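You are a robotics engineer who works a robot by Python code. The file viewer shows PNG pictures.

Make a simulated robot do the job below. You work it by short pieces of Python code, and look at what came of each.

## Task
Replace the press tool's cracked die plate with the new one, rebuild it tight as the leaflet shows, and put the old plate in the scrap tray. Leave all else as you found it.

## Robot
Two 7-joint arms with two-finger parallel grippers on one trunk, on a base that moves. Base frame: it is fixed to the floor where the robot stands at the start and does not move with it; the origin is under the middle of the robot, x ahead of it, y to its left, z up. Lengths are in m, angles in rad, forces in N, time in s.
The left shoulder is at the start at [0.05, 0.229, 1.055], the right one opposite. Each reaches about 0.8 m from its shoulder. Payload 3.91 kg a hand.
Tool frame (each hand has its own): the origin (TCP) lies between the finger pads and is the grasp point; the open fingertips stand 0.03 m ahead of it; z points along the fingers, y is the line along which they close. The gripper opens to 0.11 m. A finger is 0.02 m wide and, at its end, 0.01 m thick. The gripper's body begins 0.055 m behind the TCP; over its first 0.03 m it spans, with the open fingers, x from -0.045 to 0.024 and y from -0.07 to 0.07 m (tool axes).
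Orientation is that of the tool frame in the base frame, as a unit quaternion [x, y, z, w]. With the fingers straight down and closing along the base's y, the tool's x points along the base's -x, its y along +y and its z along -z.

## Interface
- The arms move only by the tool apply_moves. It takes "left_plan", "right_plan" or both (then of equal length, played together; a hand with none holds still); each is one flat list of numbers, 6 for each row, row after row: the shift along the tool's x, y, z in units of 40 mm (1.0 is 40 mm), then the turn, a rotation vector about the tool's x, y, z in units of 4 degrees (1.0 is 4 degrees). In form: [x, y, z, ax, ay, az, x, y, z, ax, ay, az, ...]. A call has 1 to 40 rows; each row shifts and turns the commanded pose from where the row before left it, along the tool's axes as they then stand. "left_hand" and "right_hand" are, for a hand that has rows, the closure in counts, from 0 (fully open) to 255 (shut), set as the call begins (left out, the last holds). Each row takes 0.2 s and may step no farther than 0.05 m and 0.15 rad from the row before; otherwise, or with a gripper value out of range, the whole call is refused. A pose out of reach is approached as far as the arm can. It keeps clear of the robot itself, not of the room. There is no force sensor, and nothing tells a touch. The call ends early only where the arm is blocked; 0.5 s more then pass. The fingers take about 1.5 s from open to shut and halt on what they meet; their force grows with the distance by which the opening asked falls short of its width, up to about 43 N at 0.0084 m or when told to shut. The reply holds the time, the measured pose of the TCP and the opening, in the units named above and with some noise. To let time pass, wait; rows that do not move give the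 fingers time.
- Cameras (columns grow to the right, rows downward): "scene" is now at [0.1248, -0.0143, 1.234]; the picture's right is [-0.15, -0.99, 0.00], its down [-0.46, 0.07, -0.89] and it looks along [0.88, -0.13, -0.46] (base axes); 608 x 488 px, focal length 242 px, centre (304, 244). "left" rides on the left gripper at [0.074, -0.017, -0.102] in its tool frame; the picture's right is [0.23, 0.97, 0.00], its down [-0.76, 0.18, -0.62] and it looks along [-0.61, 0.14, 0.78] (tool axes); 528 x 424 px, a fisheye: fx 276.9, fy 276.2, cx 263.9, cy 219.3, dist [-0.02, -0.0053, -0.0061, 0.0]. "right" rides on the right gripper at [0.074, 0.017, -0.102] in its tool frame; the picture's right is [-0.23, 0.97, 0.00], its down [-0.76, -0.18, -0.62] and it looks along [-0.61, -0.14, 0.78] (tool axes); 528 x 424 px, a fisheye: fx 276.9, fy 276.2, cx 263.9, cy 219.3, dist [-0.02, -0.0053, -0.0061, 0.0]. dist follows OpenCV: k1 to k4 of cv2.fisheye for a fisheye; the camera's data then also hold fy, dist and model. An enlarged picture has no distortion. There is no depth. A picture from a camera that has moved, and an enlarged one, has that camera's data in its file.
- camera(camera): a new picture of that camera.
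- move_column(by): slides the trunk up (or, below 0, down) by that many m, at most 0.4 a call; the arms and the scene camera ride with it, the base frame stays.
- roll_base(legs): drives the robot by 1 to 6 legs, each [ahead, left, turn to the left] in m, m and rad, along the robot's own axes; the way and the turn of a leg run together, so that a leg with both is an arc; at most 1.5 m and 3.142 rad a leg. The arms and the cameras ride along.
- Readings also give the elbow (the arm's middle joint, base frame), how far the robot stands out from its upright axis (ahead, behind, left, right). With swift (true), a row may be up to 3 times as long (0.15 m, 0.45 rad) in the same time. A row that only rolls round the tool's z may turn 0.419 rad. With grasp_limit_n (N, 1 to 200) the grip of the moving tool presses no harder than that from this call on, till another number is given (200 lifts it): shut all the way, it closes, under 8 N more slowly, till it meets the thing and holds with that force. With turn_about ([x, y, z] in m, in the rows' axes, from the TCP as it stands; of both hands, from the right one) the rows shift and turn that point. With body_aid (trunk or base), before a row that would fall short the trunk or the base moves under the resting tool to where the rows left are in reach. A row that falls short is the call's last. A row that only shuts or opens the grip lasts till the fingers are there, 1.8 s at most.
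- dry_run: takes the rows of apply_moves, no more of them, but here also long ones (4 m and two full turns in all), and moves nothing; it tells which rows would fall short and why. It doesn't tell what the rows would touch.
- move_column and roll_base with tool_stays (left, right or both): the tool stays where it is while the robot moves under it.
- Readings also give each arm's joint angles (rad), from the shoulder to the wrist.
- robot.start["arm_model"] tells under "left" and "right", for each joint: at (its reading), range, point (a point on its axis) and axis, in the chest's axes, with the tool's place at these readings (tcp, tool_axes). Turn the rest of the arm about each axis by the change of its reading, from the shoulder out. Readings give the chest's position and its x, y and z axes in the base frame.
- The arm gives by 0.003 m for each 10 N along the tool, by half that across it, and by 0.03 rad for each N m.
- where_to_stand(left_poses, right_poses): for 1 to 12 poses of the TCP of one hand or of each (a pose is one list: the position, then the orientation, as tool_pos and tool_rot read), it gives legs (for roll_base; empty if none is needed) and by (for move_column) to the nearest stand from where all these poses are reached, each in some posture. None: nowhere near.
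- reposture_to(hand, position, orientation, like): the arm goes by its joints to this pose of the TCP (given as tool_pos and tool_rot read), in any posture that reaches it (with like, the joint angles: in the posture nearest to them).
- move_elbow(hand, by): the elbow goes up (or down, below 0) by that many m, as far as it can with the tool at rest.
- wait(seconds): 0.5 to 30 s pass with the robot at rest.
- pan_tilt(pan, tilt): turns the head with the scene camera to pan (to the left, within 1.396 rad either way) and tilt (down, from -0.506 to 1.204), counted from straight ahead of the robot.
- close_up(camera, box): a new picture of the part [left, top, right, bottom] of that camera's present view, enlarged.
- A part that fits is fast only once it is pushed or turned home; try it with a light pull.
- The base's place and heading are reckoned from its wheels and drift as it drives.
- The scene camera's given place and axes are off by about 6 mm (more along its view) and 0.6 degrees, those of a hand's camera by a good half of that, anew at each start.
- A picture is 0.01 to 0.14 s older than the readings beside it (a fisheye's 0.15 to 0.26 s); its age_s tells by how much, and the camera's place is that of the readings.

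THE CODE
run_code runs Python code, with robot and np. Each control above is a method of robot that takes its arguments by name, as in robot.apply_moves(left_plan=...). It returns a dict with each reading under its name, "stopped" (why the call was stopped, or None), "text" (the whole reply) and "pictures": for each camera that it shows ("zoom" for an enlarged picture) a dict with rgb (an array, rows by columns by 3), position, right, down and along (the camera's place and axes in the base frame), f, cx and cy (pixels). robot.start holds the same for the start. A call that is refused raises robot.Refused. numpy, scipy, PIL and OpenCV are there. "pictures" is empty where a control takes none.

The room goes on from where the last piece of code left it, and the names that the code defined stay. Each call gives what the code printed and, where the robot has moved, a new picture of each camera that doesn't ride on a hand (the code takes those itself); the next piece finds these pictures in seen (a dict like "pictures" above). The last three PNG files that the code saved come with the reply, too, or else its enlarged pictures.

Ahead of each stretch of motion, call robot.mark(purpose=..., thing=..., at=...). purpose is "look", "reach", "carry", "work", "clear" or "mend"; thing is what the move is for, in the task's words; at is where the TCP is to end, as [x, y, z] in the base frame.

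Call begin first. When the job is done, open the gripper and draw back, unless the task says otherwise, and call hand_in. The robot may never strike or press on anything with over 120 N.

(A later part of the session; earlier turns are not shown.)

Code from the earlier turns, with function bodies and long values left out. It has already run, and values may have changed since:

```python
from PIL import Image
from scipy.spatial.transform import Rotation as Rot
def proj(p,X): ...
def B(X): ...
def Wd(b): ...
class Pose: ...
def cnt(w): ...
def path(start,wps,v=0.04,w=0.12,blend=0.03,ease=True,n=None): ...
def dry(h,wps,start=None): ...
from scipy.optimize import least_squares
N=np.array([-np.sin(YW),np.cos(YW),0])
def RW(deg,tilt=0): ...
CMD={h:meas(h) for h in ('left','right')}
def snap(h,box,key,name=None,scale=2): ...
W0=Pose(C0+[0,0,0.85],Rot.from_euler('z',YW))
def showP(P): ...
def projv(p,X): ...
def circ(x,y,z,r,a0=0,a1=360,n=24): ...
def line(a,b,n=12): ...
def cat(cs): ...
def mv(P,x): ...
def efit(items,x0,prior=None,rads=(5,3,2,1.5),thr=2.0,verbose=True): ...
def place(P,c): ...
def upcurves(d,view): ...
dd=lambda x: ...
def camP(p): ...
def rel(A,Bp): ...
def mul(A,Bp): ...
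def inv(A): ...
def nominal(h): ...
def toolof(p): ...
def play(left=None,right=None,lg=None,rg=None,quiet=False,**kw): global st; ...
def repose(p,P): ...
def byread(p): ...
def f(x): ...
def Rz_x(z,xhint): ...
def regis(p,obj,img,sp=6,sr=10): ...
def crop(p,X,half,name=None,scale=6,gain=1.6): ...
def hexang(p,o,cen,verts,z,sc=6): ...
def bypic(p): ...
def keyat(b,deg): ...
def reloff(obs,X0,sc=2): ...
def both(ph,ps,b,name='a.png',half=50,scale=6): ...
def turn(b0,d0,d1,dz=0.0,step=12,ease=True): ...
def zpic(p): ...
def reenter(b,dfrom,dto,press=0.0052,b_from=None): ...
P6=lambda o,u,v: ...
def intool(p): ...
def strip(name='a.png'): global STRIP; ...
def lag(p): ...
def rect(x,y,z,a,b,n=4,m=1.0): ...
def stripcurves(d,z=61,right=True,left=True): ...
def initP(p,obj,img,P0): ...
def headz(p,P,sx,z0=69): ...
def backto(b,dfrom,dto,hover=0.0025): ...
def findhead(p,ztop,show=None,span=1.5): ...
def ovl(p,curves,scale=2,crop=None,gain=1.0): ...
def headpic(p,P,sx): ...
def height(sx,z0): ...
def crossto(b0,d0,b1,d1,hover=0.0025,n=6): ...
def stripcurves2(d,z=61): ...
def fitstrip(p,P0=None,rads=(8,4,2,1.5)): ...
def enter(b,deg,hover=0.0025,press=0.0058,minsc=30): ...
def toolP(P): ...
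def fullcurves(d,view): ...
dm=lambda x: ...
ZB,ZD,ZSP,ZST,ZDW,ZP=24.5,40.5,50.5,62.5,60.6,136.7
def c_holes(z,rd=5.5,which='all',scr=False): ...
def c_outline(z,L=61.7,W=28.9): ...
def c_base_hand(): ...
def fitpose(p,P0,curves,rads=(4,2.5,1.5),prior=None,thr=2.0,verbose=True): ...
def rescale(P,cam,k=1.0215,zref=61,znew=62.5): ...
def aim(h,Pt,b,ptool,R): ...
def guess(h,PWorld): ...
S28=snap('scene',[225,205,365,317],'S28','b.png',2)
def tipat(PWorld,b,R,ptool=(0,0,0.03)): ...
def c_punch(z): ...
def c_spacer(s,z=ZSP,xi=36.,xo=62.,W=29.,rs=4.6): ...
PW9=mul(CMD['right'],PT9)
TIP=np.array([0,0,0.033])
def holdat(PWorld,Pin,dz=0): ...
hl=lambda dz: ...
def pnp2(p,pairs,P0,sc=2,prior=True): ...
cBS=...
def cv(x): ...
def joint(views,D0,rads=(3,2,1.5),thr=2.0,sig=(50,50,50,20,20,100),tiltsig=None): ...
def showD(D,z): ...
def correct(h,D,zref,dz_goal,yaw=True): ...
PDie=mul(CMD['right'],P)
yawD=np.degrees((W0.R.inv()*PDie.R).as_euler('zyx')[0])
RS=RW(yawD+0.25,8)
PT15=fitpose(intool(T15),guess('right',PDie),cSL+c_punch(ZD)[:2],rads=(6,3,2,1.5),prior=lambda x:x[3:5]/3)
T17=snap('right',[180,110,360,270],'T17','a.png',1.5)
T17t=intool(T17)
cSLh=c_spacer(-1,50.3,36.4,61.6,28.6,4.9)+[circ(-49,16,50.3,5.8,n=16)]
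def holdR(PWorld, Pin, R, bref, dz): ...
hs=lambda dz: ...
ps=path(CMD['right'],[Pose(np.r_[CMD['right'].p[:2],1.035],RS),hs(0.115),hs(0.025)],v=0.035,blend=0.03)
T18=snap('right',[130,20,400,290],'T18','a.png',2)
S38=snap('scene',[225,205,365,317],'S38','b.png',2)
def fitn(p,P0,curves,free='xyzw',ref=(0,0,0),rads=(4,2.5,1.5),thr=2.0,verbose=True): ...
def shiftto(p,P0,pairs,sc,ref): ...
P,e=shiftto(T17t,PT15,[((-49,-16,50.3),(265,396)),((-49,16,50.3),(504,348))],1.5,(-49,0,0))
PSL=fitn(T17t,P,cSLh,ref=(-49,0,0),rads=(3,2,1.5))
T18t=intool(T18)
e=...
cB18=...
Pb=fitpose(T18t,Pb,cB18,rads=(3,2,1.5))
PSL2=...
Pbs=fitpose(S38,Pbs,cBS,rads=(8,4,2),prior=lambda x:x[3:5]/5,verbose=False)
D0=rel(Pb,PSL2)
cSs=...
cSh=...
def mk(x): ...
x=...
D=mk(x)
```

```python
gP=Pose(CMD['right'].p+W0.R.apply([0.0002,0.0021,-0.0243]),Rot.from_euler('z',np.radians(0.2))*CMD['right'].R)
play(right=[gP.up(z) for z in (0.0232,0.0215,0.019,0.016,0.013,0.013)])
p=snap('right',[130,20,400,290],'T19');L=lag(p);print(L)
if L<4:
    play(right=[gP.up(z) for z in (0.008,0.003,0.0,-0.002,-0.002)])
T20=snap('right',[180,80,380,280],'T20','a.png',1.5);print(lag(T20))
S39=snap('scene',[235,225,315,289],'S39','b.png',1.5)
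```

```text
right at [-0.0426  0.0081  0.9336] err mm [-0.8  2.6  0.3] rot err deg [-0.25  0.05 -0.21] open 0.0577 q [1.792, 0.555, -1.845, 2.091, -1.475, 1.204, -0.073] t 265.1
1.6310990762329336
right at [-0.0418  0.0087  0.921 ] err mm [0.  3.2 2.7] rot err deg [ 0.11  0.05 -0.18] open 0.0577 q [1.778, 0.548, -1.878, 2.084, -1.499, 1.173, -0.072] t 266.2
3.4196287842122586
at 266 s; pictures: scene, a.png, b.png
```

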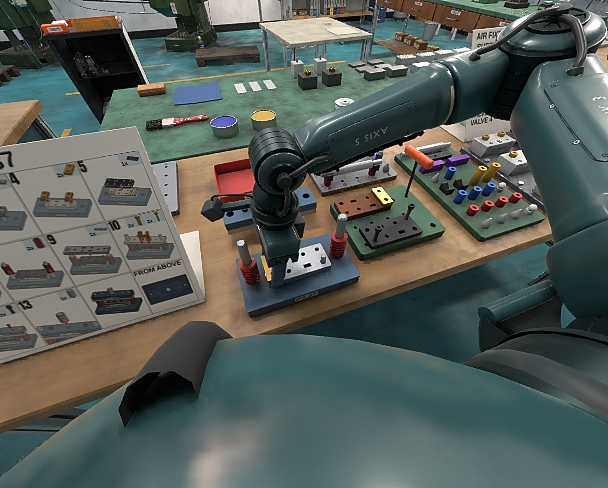

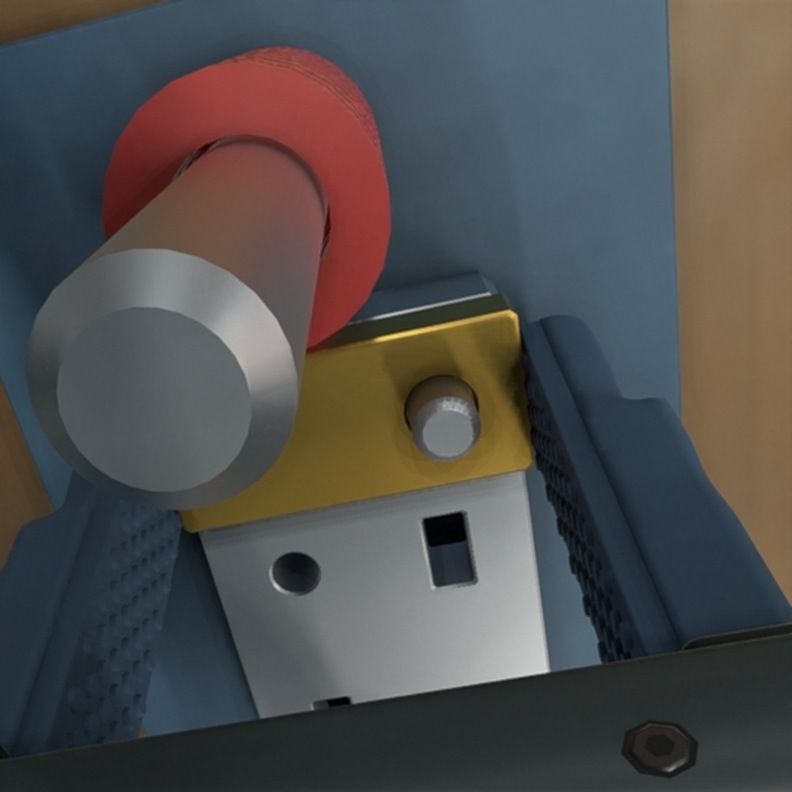

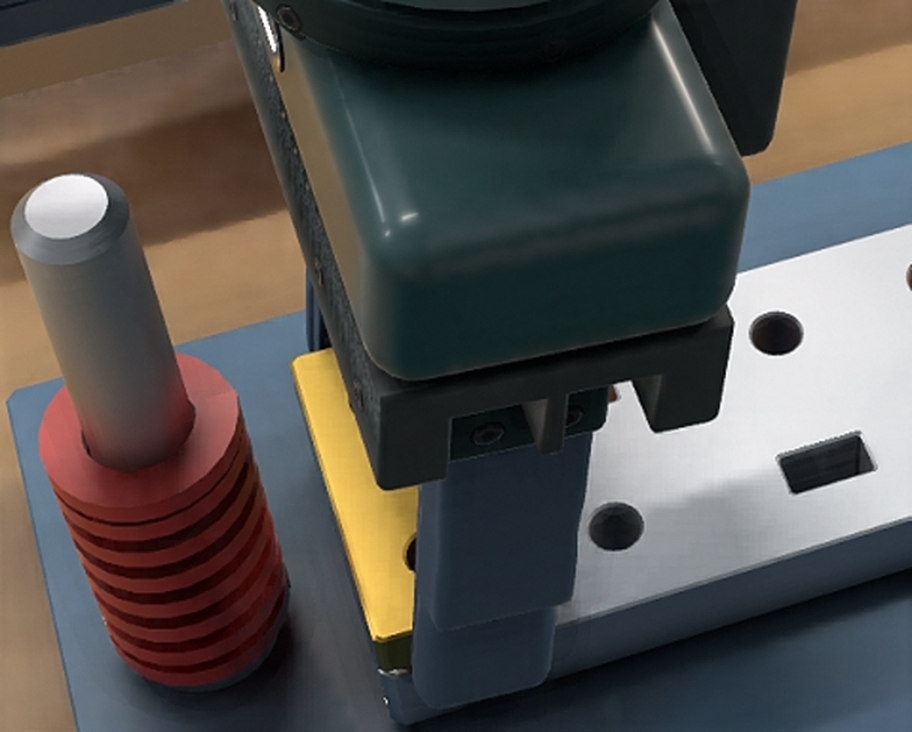

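```python
play(right=[gP.up(-0.004),gP.up(-0.004),gP.up(-0.001)],quiet=True)
robot.mark(purpose='clear',thing='left spacer',at=list(gP.up(0.11).p))
play(right=[gP.up(-0.001),gP,gP.up(0.001)],rg=cnt(0.078),quiet=True)
RR=RW(-180+yawD+0.25,8)
gSR=tipat(PDie,[49,0,ZD+3.3],RR,TIP)
robot.mark(purpose='reach',thing='right spacer',at=list(gSR.p))
wp=[Pose(gP.p+[0,0,0.115],RW(-6,8)),Pose(Wd([0.10,0.06,1.05]),RW(-85,8)),Pose(gSR.p+[0,0,0.11],RW(-168,8)),gSR.up(0.06),gSR.up(0.025)]
print(dry('right',wp))
ps=path(CMD['right'],wp,v=0.04,w=0.138,blend=0.02)
play(right=ps+[ps[-1]])
T21=snap('right',[130,20,400,290],'T21','a.png',1.5)
S40=snap('scene',[225,205,365,317],'S40','b.png',2)
```

```text
every row is in reach
right at [0.2485 0.1132 0.9488] err mm [0.1 2.  3.8] rot err deg [-0.01  0.08 -0.04] open 0.0776 q [2.039, 1.007, -2.185, 1.745, -1.475, 1.412, 2.234] t 274.5
at 275 s; pictures: scene, a.png, b.png
```

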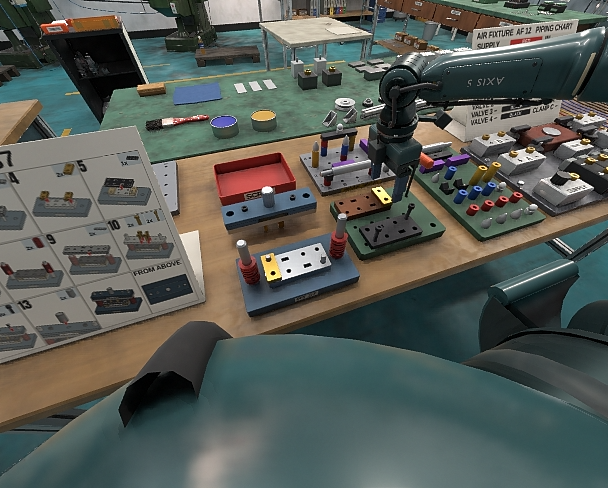

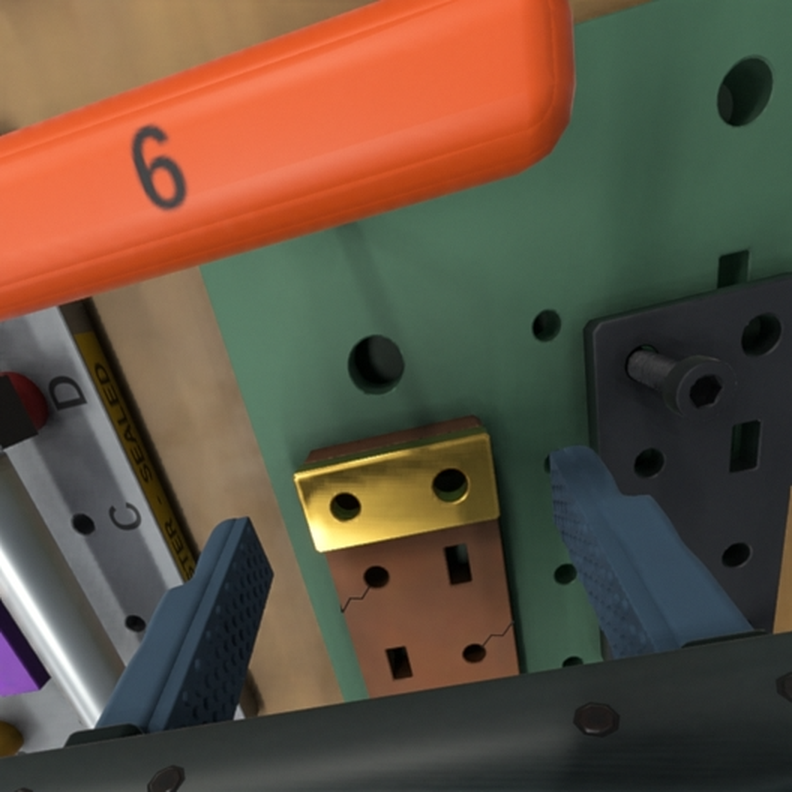

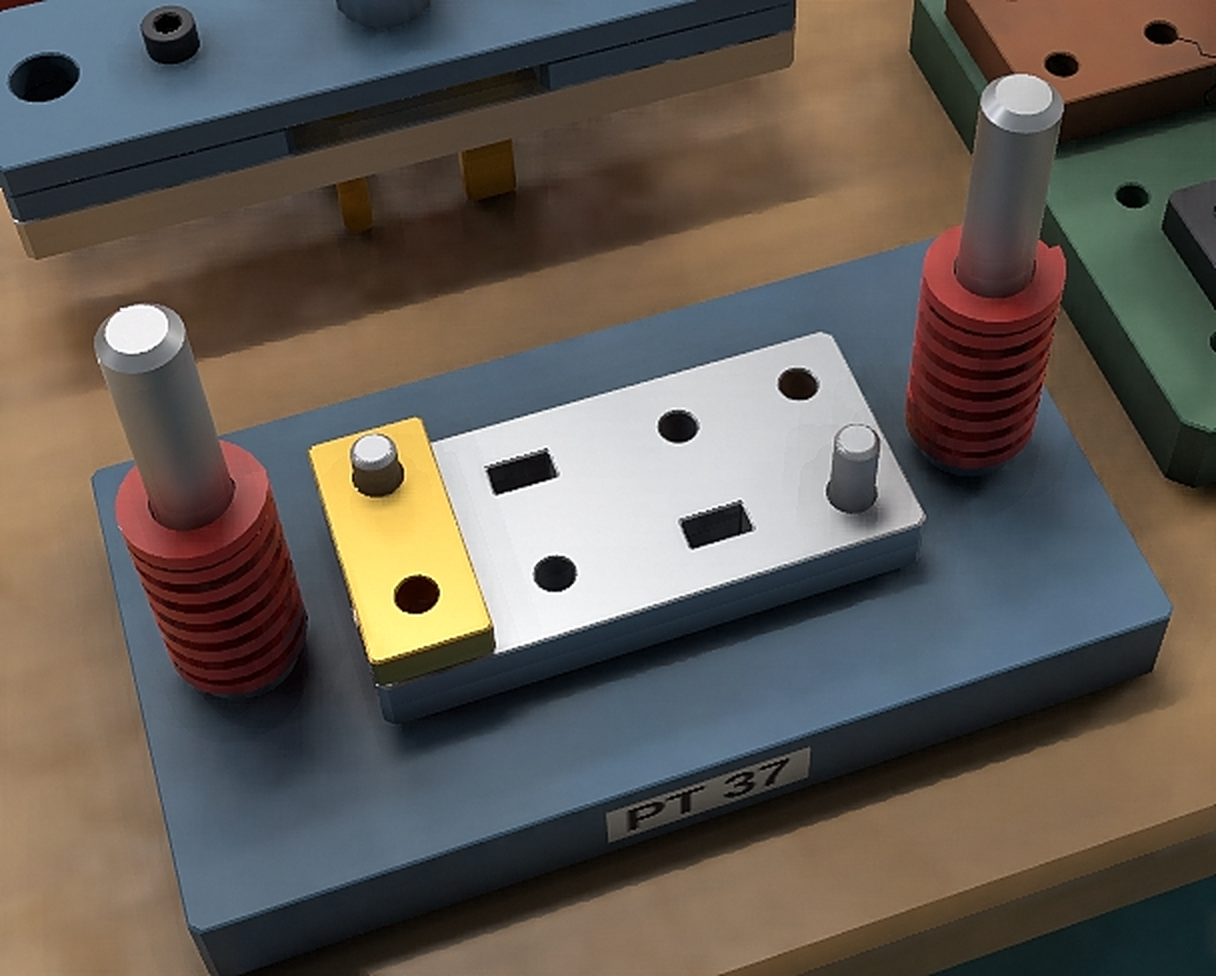

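```python
for nm,p in (('old',S28),('new',S40)):
    Pb_=fitpose(p,Pbs,cBS,rads=(8,4,2),prior=lambda x:x[3:5]/5,verbose=False)
    for lab,cc in (('die',[circ(-19,-14,ZD,4.65,n=16),rect(18,-14,ZD,7.5,4.1)]),('spacer hole',[circ(-49,-16,50.3,4.65,n=20)]),('FR dowel',[circ(49,-16,ZDW,3.7,n=20)]),('pillarL',[circ(-86.1,0,ZP,5.5)])):
        P=fitn(p,Pb_,cc,free='xy',rads=(3,2,1.5),verbose=False);print(nm,lab,np.round(rel(Pb_,P).p*1000,2))
T21t=intool(T21)
P,e=pnp2(T21t,[((49,16,50.3),(345,506)),((49,-16,50.3),(450,485)),((19,14,ZD),(376,576)),((-19,-14,ZD),(474,652)),((18,-14,ZD),(458,563)),((-18,14,ZD),(399,662))],guess('right',PDie),sc=1.5);print(e)
cSR=c_spacer(1,50.3,36.2,61.8,28.8,4.6)+[circ(49,-16,50.3,5.6,n=16)]
P=fitpose(T21t,P,cSR+c_punch(ZD),rads=(3,2,1.5),prior=lambda x:x[3:5]/3);PDie2=mul(CMD['right'],P);print(showP(PDie2))
yaw2=np.degrees((W0.R.inv()*PDie2.R).as_euler('zyx')[0]);RR=RW(-180+yaw2+0.25,8)
gSR=tipat(PDie2,[49,0,ZD+3.5],RR,TIP);print(B(gSR.p))
play(right=path(CMD['right'],[gSR],v=0.012)+[gSR])
T22=snap('right',[130,40,400,290],'T22','a.png',1.5)
PT22=fitn(intool(T22),guess('right',PDie2),cSR+c_punch(ZD)[2:],ref=(49,0,0),rads=(6,3,2,1.5));print(toolP(PT22),'tip',(inv(PT22).p+inv(PT22).R.apply(TIP))*1000)
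```

```text
old die [ 0.12  0.06 -0.  ]
old spacer hole [ 0.07  0.24 -0.  ]
old FR dowel [ 0.    0.09 -0.  ]
old pillarL [ 0.01 -0.04  0.  ]
new die [ 0.6   0.47 -0.  ]
new spacer hole [ 0.63  1.19 -0.  ]
new FR dowel [0.52 0.2  0.  ]
new pillarL [ 0.01 -0.05  0.  ]
0.6
edges 127 of 132 median px 0.47
[202.15 113.42 843.18] zyx [-0.26  0.02  0.13]
[0.2466 0.1131 0.9198]
right at [0.2458 0.1148 0.9218] err mm [-0.8  1.7  2. ] rot err deg [ 0.02  0.08 -0.28] open 0.0776 q [1.953, 0.998, -2.154, 1.731, -1.517, 1.375, 2.25] t 275.6
edges 97 of 104 median px 0.59
[-53.76   0.31  70.1 ] rot [-12.54   0.15 179.02] tip [48.0524  0.8552 44.2345]
at 276 s; pictures: scene, a.png
```

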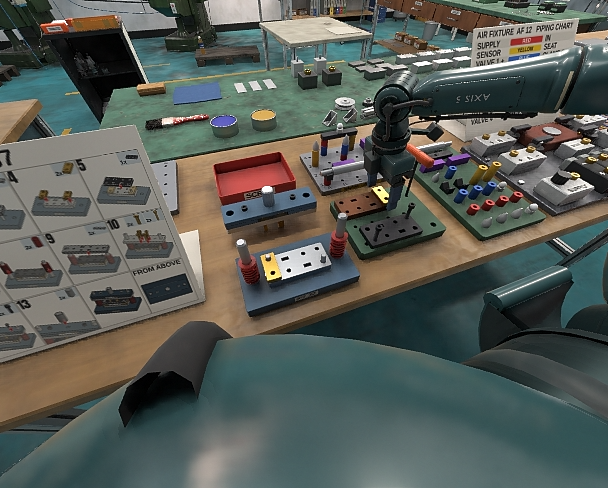

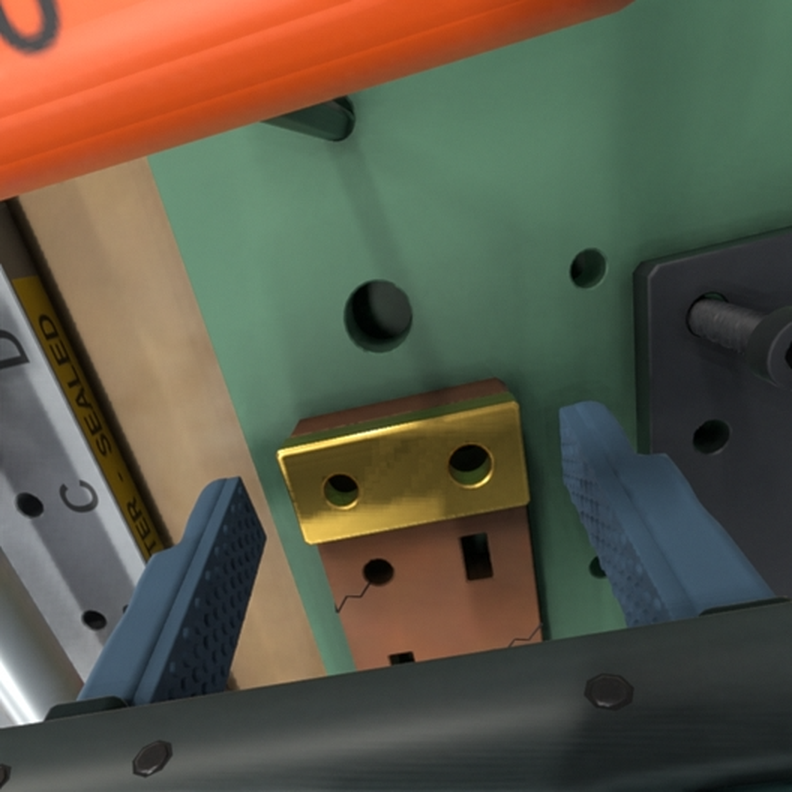

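```python
cB18b=cB18[:4]
Pb_=fitpose(T18t,Pb,cB18b,rads=(2,1.5),verbose=False)
cdie=[circ(19,14,ZD,4.7,n=16),rect(18,-14,ZD,7.5,4.1),line((-10,28.6,ZD),(30,28.6,ZD),10),line((-10,-28.6,ZD),(30,-28.6,ZD),10),line((-61.6,10,ZD),(-61.6,25,ZD),6)]
for fr in ('xy','xyz'):
    P=fitn(T18t,Pb_,cdie,free=fr,rads=(2,1.5));print(fr,rel(Pb_,P).p*1000)
T20t=intool(T20)
P20,e=pnp2(T20t,[((-86.1,0,ZP),(154,399)),((-49,16,ZDW),(447,433)),((-19,-14,ZD),(296,573)),((-18,14,ZD),(450,549))],guess('right',PW9) if False else rel(T20['cmd']['right'],mul(T18['cmd']['right'],Pb_)),sc=1.5);print(e)
P20=fitn(T20t,P20,[circ(-19,-14,ZD,4.7,n=16),rect(-18,14,ZD,7.5,4.1),line((-25,28.6,ZD),(5,28.6,ZD),10),line((-25,-28.6,ZD),(5,-28.6,ZD),10)],rads=(3,2,1.5))
P=fitn(T20t,P20,[line((-36.2,-26,50.3),(-36.2,26,50.3),14),line((-58,28.8,50.3),(-39,28.8,50.3),8)],free='xyw',ref=(-49,-16,0),rads=(3,2,1.5));D=rel(P20,P);print('spacer on die',(D.p+D.R.apply([-0.049,-0.016,0]))*1000-[-49,-16,0],np.degrees(D.R.as_rotvec()))
gSR=aim('right',PT22,[49,0,ZD+3.7],TIP,RR);PinR=rel(gSR,mul(CMD['right'],PT22))
play(right=[gSR]*3,rg=255)
robot.mark(purpose='carry',thing='right spacer',at=list(tipat(PW9,[49,0,ZD+3.3],RR,TIP).p))
play(right=[gSR.up(z) for z in (0.004,0.012,0.022,0.03,0.03)])
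T23=snap('right',[180,110,360,270],'T23','a.png',1.5)
```

```text
edges 54 of 54 median px 0.58
xy [-0.1497  0.5594 -0.    ]
edges 54 of 54 median px 0.26
xyz [-0.6589  0.5195  1.6458]
2.0
edges 45 of 48 median px 0.13
edges 22 of 22 median px 0.09
spacer on die [ 0.2479  0.6249 -0.    ] [ 0.     -0.     -0.0451]
right at [0.2469 0.1125 0.9214] err mm [-0.7  0.3  1.6] rot err deg [ 0.02  0.08 -0.28] open 0.0578 q [1.955, 1.004, -2.154, 1.737, -1.518, 1.377, 2.251] t 276.8
right at [0.2471 0.1139 0.9509] err mm [-0.4  1.7  1.1] rot err deg [ 0.02  0.08 -0.28] open 0.0578 q [2.004, 1.014, -2.124, 1.74, -1.487, 1.445, 2.236] t 278.0
at 278 s; pictures: scene, a.png
```

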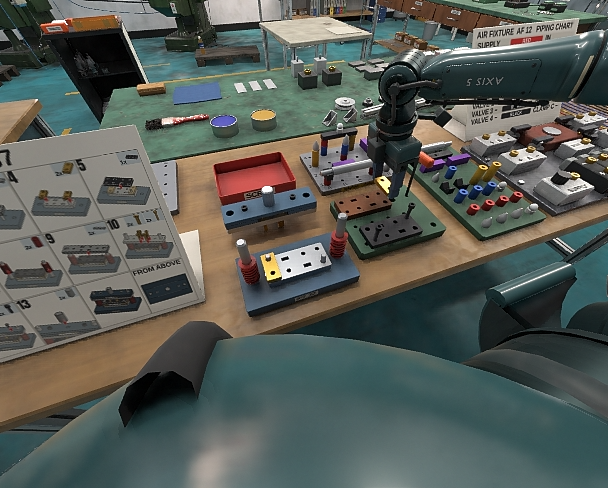

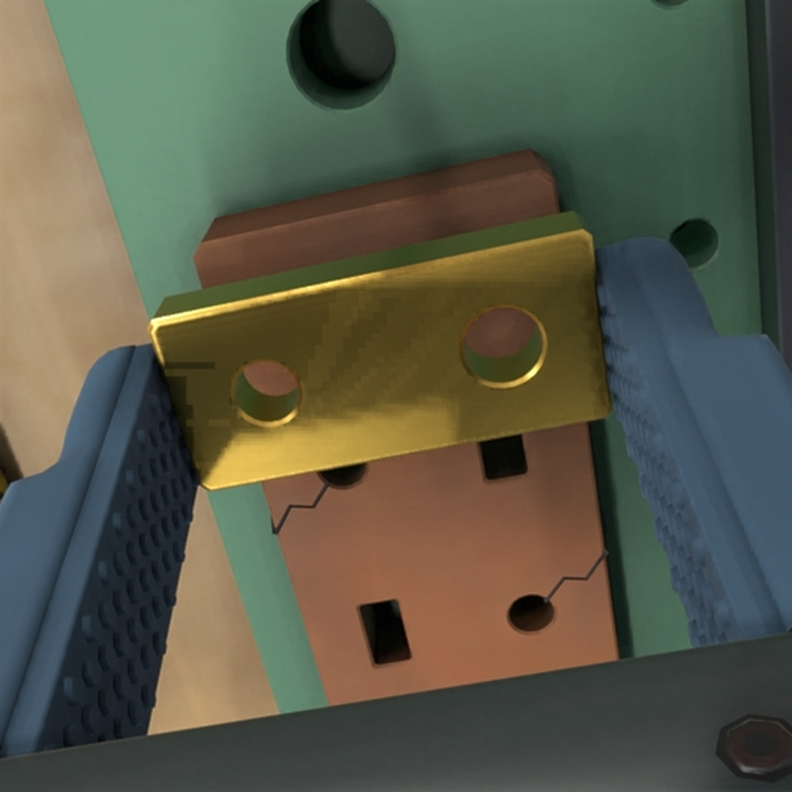

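```python
PSLt=mul(Pb,mk(np.array([0.4497,0.7365,-0.9791,-3.9])))
FLIP=Pose([0,0,0],Rot.from_euler('z',np.pi))
PSR=mul(PSLt,FLIP);T23t=intool(T23)
for a,b in (((49,16,50.3),(266,393)),((49,-16,50.3),(503,346))): print(proj(T23t,PSR.p+PSR.R.apply(np.array(a)/1000))*1.5,b)
PSR=Pose(PSR.p+[0.0004,0,0],PSR.R)
RP=RW(-180,8)
hs=lambda dz:holdR(PW9,PSR,RP,[49,-16,ZD],dz).sh(0.001*N)
wp=[Pose(np.r_[CMD['right'].p[:2],1.04],RR),hs(0.118),hs(0.025)]
print(dry('right',wp+[hs(0)]))
ps=path(CMD['right'],wp,v=0.035,blend=0.03)
play(right=ps+[ps[-1]]*2)
T24=snap('right',[130,20,400,290],'T24','a.png',2)
S41=snap('scene',[225,205,365,317],'S41','b.png',2)
```

```text
[270.7854 395.5921] (266, 393)
[508.3766 348.4644] (503, 346)
every row is in reach
right at [0.0459 0.0072 0.9456] err mm [-1.   2.6  1.6] rot err deg [ 0.09 -0.06 -0.27] open 0.0578 q [2.009, 0.625, -2.046, 2.147, -1.396, 1.351, 2.983] t 281.2
at 281 s; pictures: scene, a.png, b.png
```

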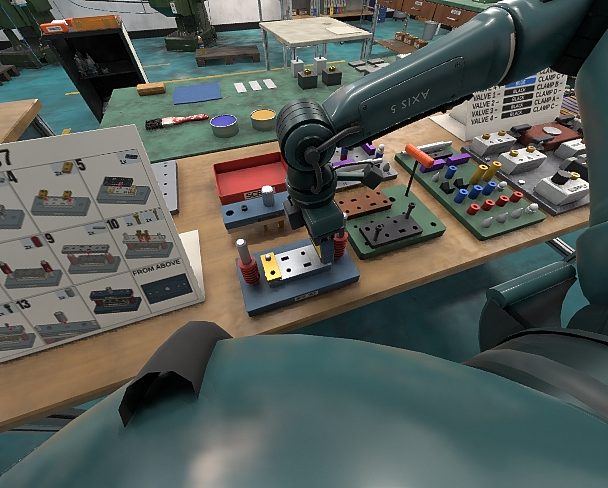

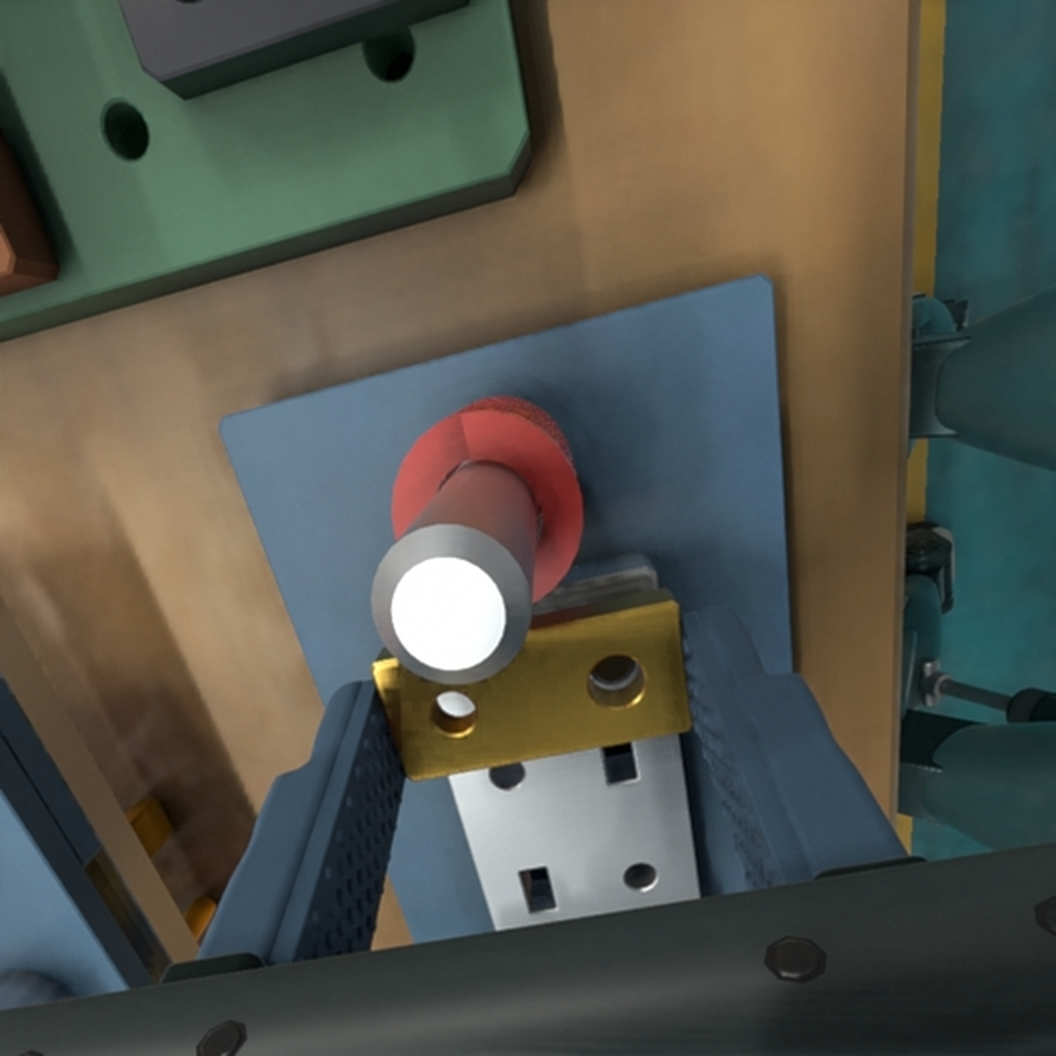

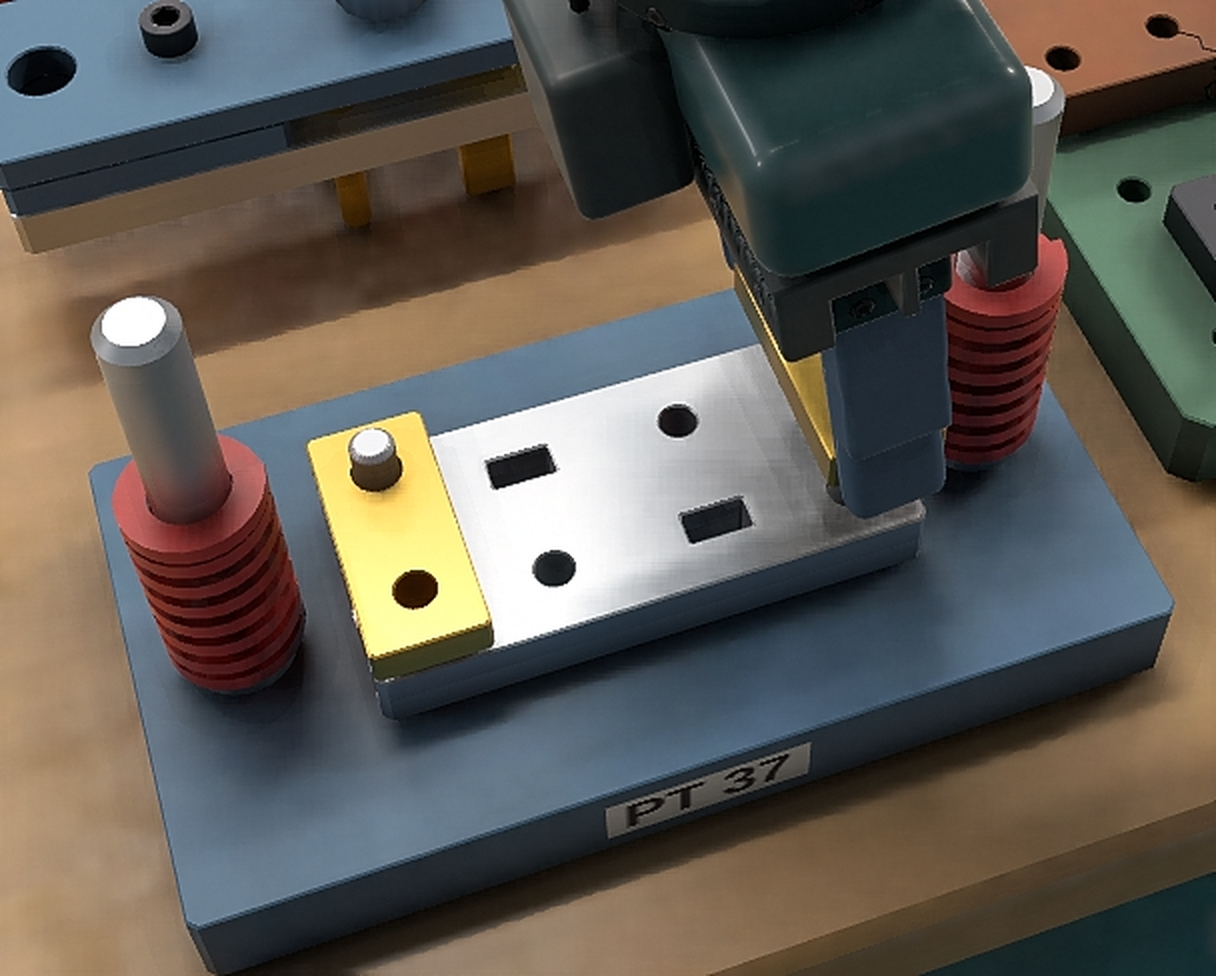

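```python
T24t=intool(T24)
Pb,e=pnp2(T24t,[((86.1,0,ZP),(448,613)),((108,-59.9,ZB),(773,283)),((108,59.9,ZB),(219,428)),((-18.5,-13.5,ZD),(641,877)),((-17.5,14.5,ZD),(538,889))],guess('right',PW9));print(e)
cB24=[line((110,-56,ZB),(110,56,ZB),30),line((106,-59.9,ZB),(35,-59.9,ZB),16),line((106,59.9,ZB),(50,59.9,ZB),14),circ(86.1,0,ZP,5.5)]
cD24=[circ(-18.5,-13.5,ZD,4.7,n=16),rect(-17.5,14.5,ZD,7.5,4.1)]
Pb=fitpose(T24t,Pb,cB24+cD24,rads=(3,2,1.5))
cSh=[line((36.2,-26,50.3),(36.2,26,50.3),14),circ(49,16,50.3,4.8,n=16),circ(49,-16,50.3,5.7,n=16),line((61.7,-8,50.3),(61.7,-26,50.3),6)]
P,e=shiftto(T24t,PSR,[((49,16,50.3),(454,714)),((49,-16,50.3),(616,681))],2,(49,0,0))
PSR2=fitn(T24t,P,cSh,free='xyw',ref=(49,0,0),rads=(2,1.5));D=rel(Pb,PSR2)
off=lambda D,b:np.round((D.p+D.R.apply(np.array(b)/1000))*1000-b,2)
print('dowel hole',off(D,[49,-16,ZD]),'screw hole',off(D,[49,16,ZD]),np.degrees(D.R.as_rotvec()))
Pbs=fitpose(S41,Pbs,cBS[:5],rads=(8,4,2),prior=lambda x:x[3:5]/5,verbose=False)
cSs=[line((36.2,-26,50.3),(36.2,26,50.3),12),line((36,-26,40.5),(36,26,40.5),12)]
Image.fromarray(np.hstack([ovl(S41,[place(mul(Pbs,D),cat(cSs))],5,[1750,550,2400,1350],1.3),ovl(T24t,[place(PSR2,cat(cSh)),place(Pb,circ(49.5,-15.8,ZDW,3.7))],4,[700,1000,1450,1800],1.3)])).save('a.png')
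```

```text
2.2
edges 109 of 112 median px 0.11
edges 46 of 52 median px 0.47
dowel hole [ 2.36 -0.19 23.72] screw hole [ 2.06 -0.19 23.61] [-0.2081  0.0844  0.5321]
at 281 s; pictures: a.png
```

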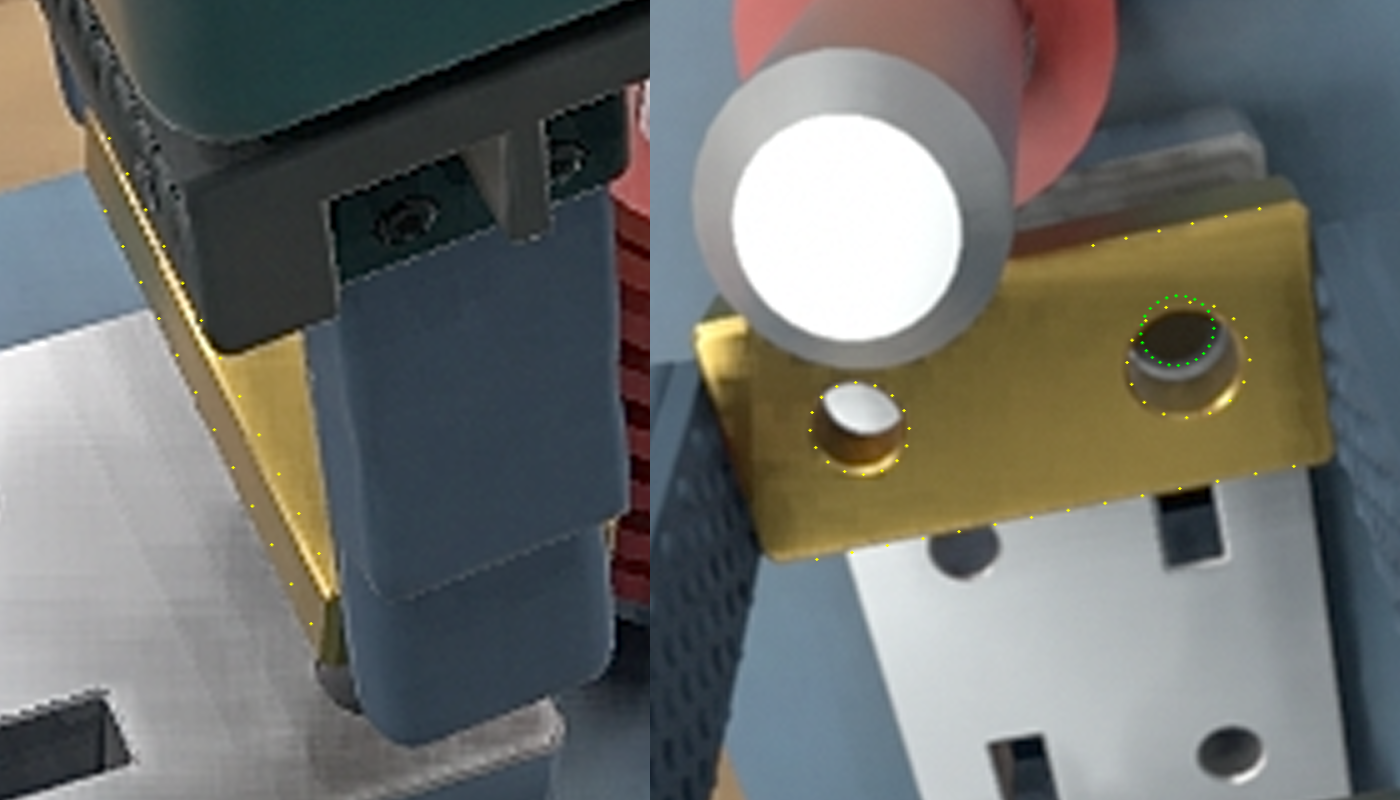

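```python
gP=Pose(CMD['right'].p+W0.R.apply([-0.0016,-0.0002,-0.0242]),Rot.from_euler('z',np.radians(-0.2))*CMD['right'].R)
play(right=[gP.up(z) for z in (0.0232,0.0215,0.019,0.016,0.013,0.013)])
p=snap('right',[130,20,400,290],'T25');L=lag(p);print(L)
if L<4:
    play(right=[gP.up(z) for z in (0.008,0.003,0.0,-0.002,-0.002)])
T26=snap('right',[180,80,380,280],'T26','a.png',1.5);print(lag(T26))
S42=snap('scene',[225,205,365,317],'S42','b.png',2)
T26t=intool(T26)
P26=fitn(T26t,rel(CMD['right'],mul(T24['cmd']['right'],Pb)).up(0),[circ(19,14,ZD,4.7,n=16),rect(18,-14,ZD,7.5,4.1),line((25,28.6,ZD),(-5,28.6,ZD),10),line((25,-28.6,ZD),(-5,-28.6,ZD),10)],rads=(10,6,3,2,1.5))
P=fitn(T26t,P26,[line((36.2,-26,50.3),(36.2,26,50.3),14),line((58,-28.8,50.3),(39,-28.8,50.3),8)],free='xyw',ref=(49,16,0),rads=(5,3,2,1.5));D=rel(P26,P);print('spacer on die',off(D,[49,16,ZD]),np.degrees(D.R.as_rotvec()))
```

```text
right at [0.045  0.0067 0.9336] err mm [-0.4  2.2  0.8] rot err deg [-0.14  0.01  0.13] open 0.0578 q [1.984, 0.614, -2.059, 2.142, -1.424, 1.333, 3.0] t 282.5
1.0419932100156348
right at [0.0464 0.0087 0.9223] err mm [1.  4.2 4.5] rot err deg [-0.14  0.01  0.13] open 0.0578 q [1.988, 0.593, -2.108, 2.136, -1.44, 1.286, 3.007] t 283.6
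4.77063443678799
edges 42 of 48 median px 0.12
edges 22 of 22 median px 0.08
spacer on die [0.33 0.61 0.  ] [ 0.     -0.     -0.4823]
at 284 s; pictures: scene, a.png, b.png
```

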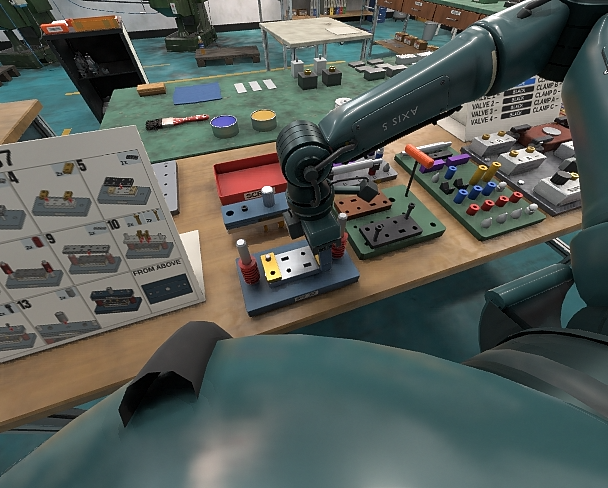

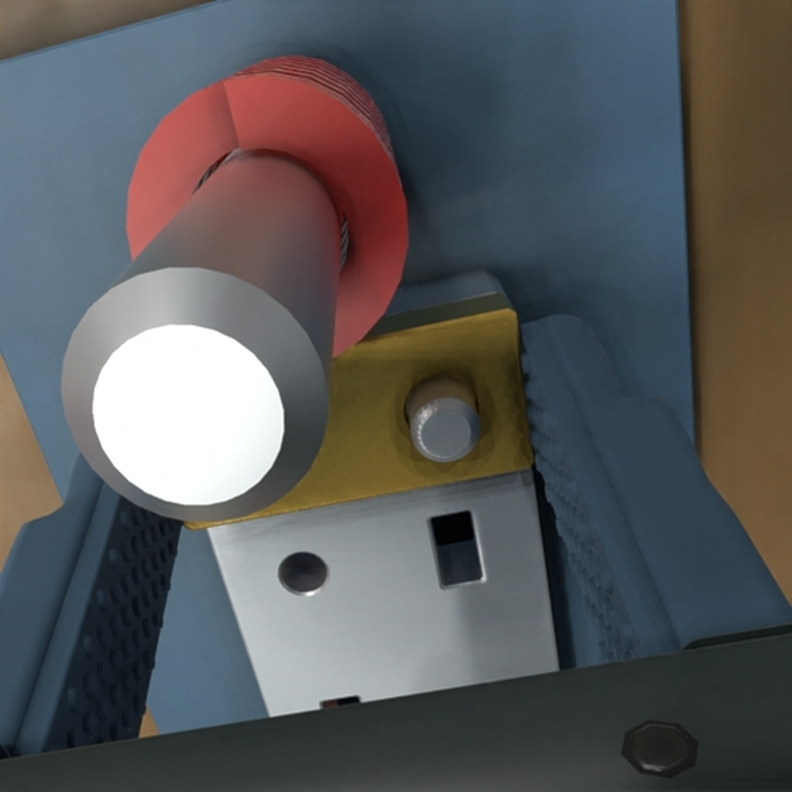

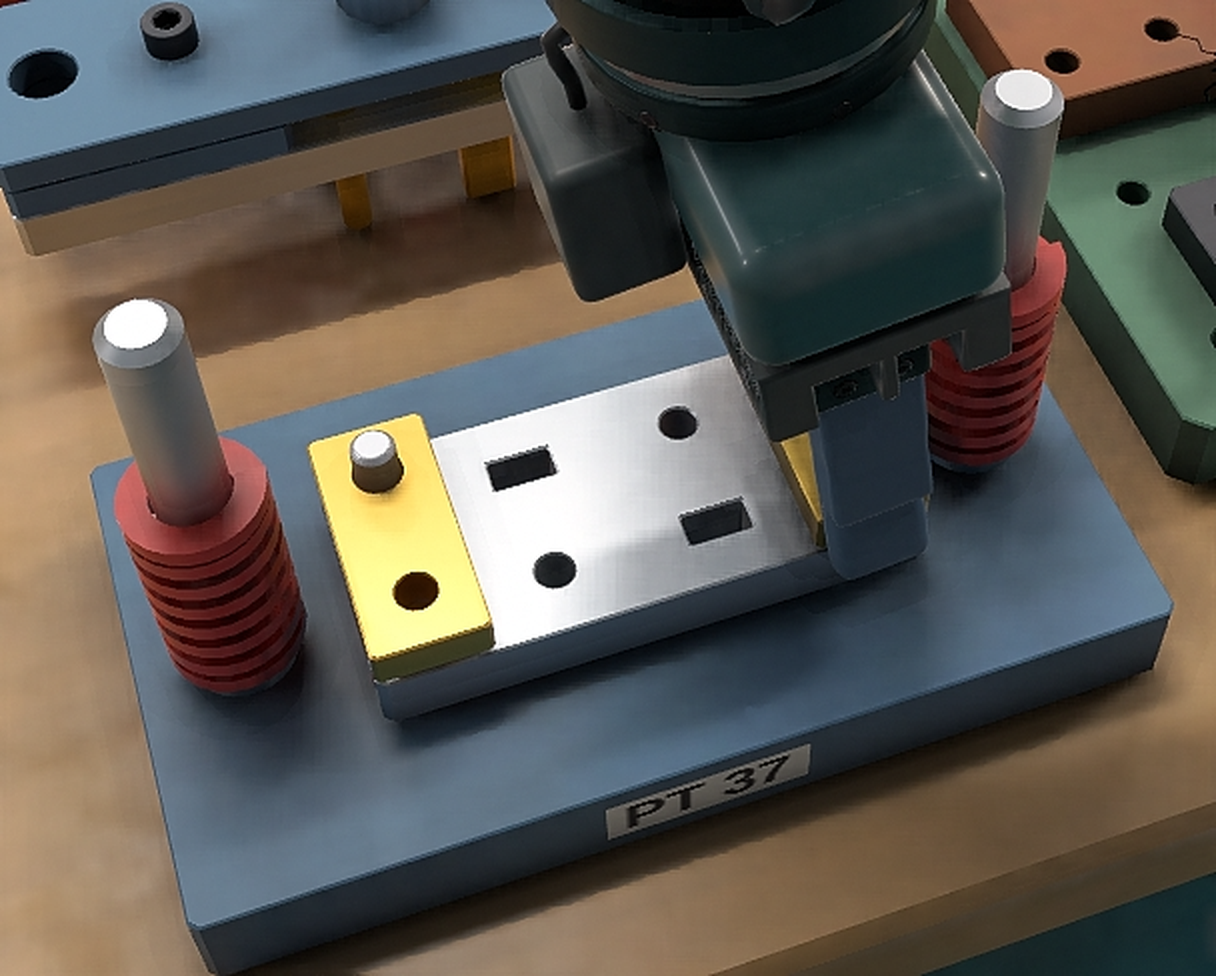

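```python
def offsets(p,items):
    global Pbs
    Pbs=fitpose(p,Pbs,cBS,rads=(8,4,2),prior=lambda x:x[3:5]/5,verbose=False)
    for lab,cc in items:
        P=fitn(p,Pbs,cc,free='xy',rads=(4,3,2,1.5),verbose=False);print('  ',lab,np.round(rel(Pbs,P).p[:2]*1000,2),end='')
    print()
IT=[('die L',[circ(-19,-14,ZD,4.65,n=16),rect(-18,14,ZD,7.5,4.1)]),('die R',[circ(19,14,ZD,4.65,n=16),rect(18,-14,ZD,7.5,4.1)]),('spacer L hole',[circ(-49,-16,50.3,4.65,n=20)])]
offsets(S42,IT)
gP=gP.sh(W0.R.apply([-0.0009,-0.0013,0]))
play(right=[gP.up(-0.0005)]*3)
T27=snap('right',[180,80,380,280],'T27');S43=snap('scene',[225,205,365,317],'S43')
offsets(S43,IT)
def spacerR(p,Pg):
    q=intool(p)
    Pd=fitn(q,Pg,[circ(19,14,ZD,4.7,n=16),rect(18,-14,ZD,7.5,4.1),line((25,28.6,ZD),(-5,28.6,ZD),10),line((25,-28.6,ZD),(-5,-28.6,ZD),10)],rads=(6,3,2,1.5),verbose=False)
    P=fitn(q,Pd,[line((36.2,-26,50.3),(36.2,26,50.3),14),line((58,-28.8,50.3),(39,-28.8,50.3),8)],free='xyw',ref=(49,16,0),rads=(5,3,2,1.5),verbose=False);D=rel(Pd,P);print('spacer on die',off(D,[49,16,ZD]),np.degrees(D.R.as_rotvec()))
spacerR(T27,P26)
```

```text
die L [0.61 0.45]   die R [0.51 0.48]   spacer L hole [0.63 1.17]
right at [0.0461 0.0085 0.9223] err mm [1.7 5.3 3. ] rot err deg [-0.14  0.01  0.13] open 0.0578 q [2.025, 0.571, -2.154, 2.138, -1.421, 1.244, 3.005] t 284.3
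   die L [0.62 0.44]   die R [0.5  0.49]   spacer L hole [0.63 1.17]
spacer on die [0.07 0.51 0.  ] [ 0.     0.    -0.497]
at 284 s; pictures: scene, 377_zoom.png, 378_zoom.png
```

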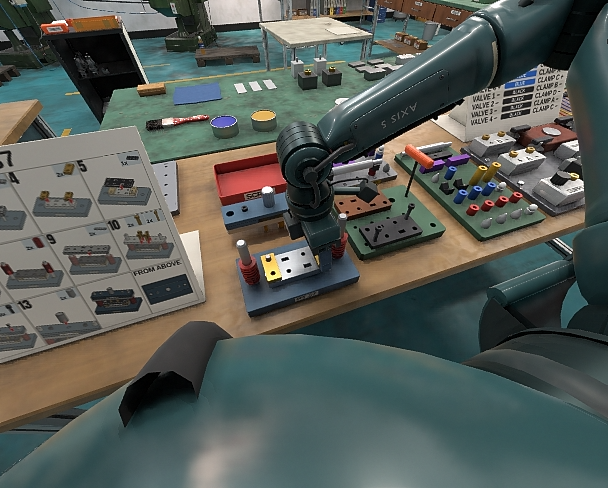

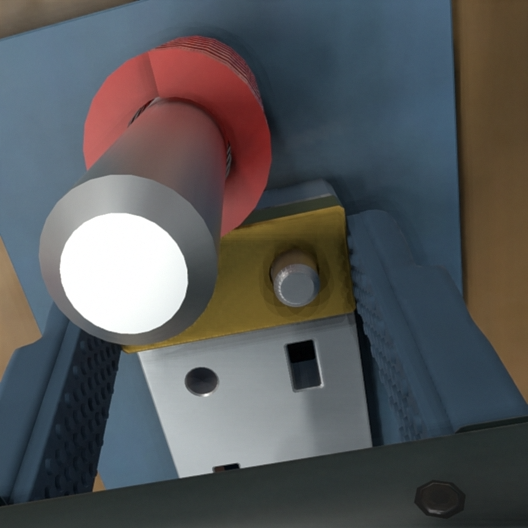

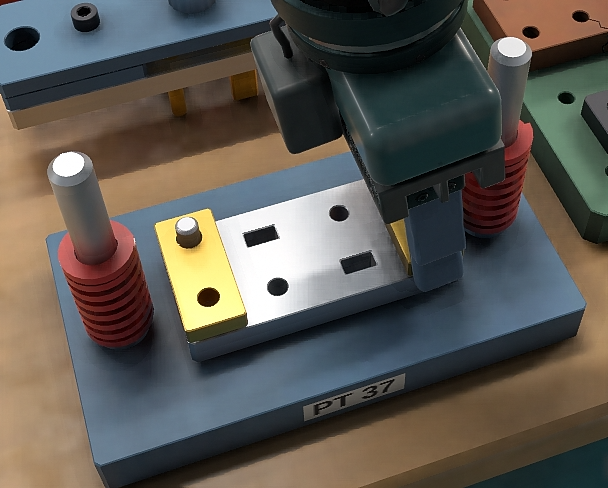

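```python
play(right=[gP.up(0.0025),gP.up(0.0025),gP.up(0.0005),gP.up(-0.0005),gP.up(-0.0005)])
T27=snap('right',[180,80,380,280],'T27');S43=snap('scene',[225,205,365,317],'S43','b.png',1)
offsets(S43,IT);spacerR(T27,P26)
```

```text
right at [0.0441 0.0059 0.9223] err mm [-0.4  2.7  3. ] rot err deg [-0.14  0.01  0.13] open 0.0578 q [2.025, 0.571, -2.154, 2.142, -1.422, 1.243, 3.011] t 285.4
   die L [0.57 0.37]   die R [0.47 0.24]   spacer L hole [0.54 1.12]
spacer on die [-0.55 -0.47  0.  ] [ 0.      0.     -0.2812]
at 285 s; pictures: scene, b.png
```

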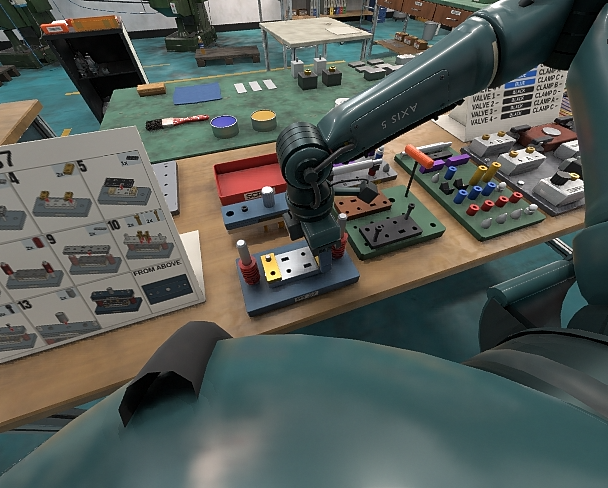

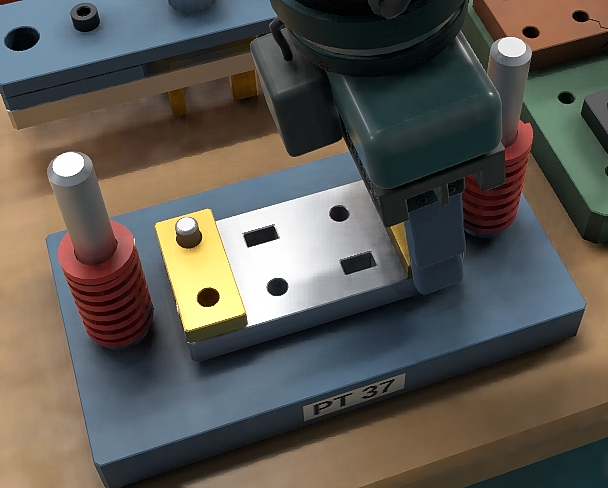

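```python
print(CMD['right'].p, B(CMD['right'].p))
```

```text
[ 0.9267 -0.7269  0.9193] [0.0445 0.0032 0.9193]
at 285 s; pictures: none, as the robot has not moved
```

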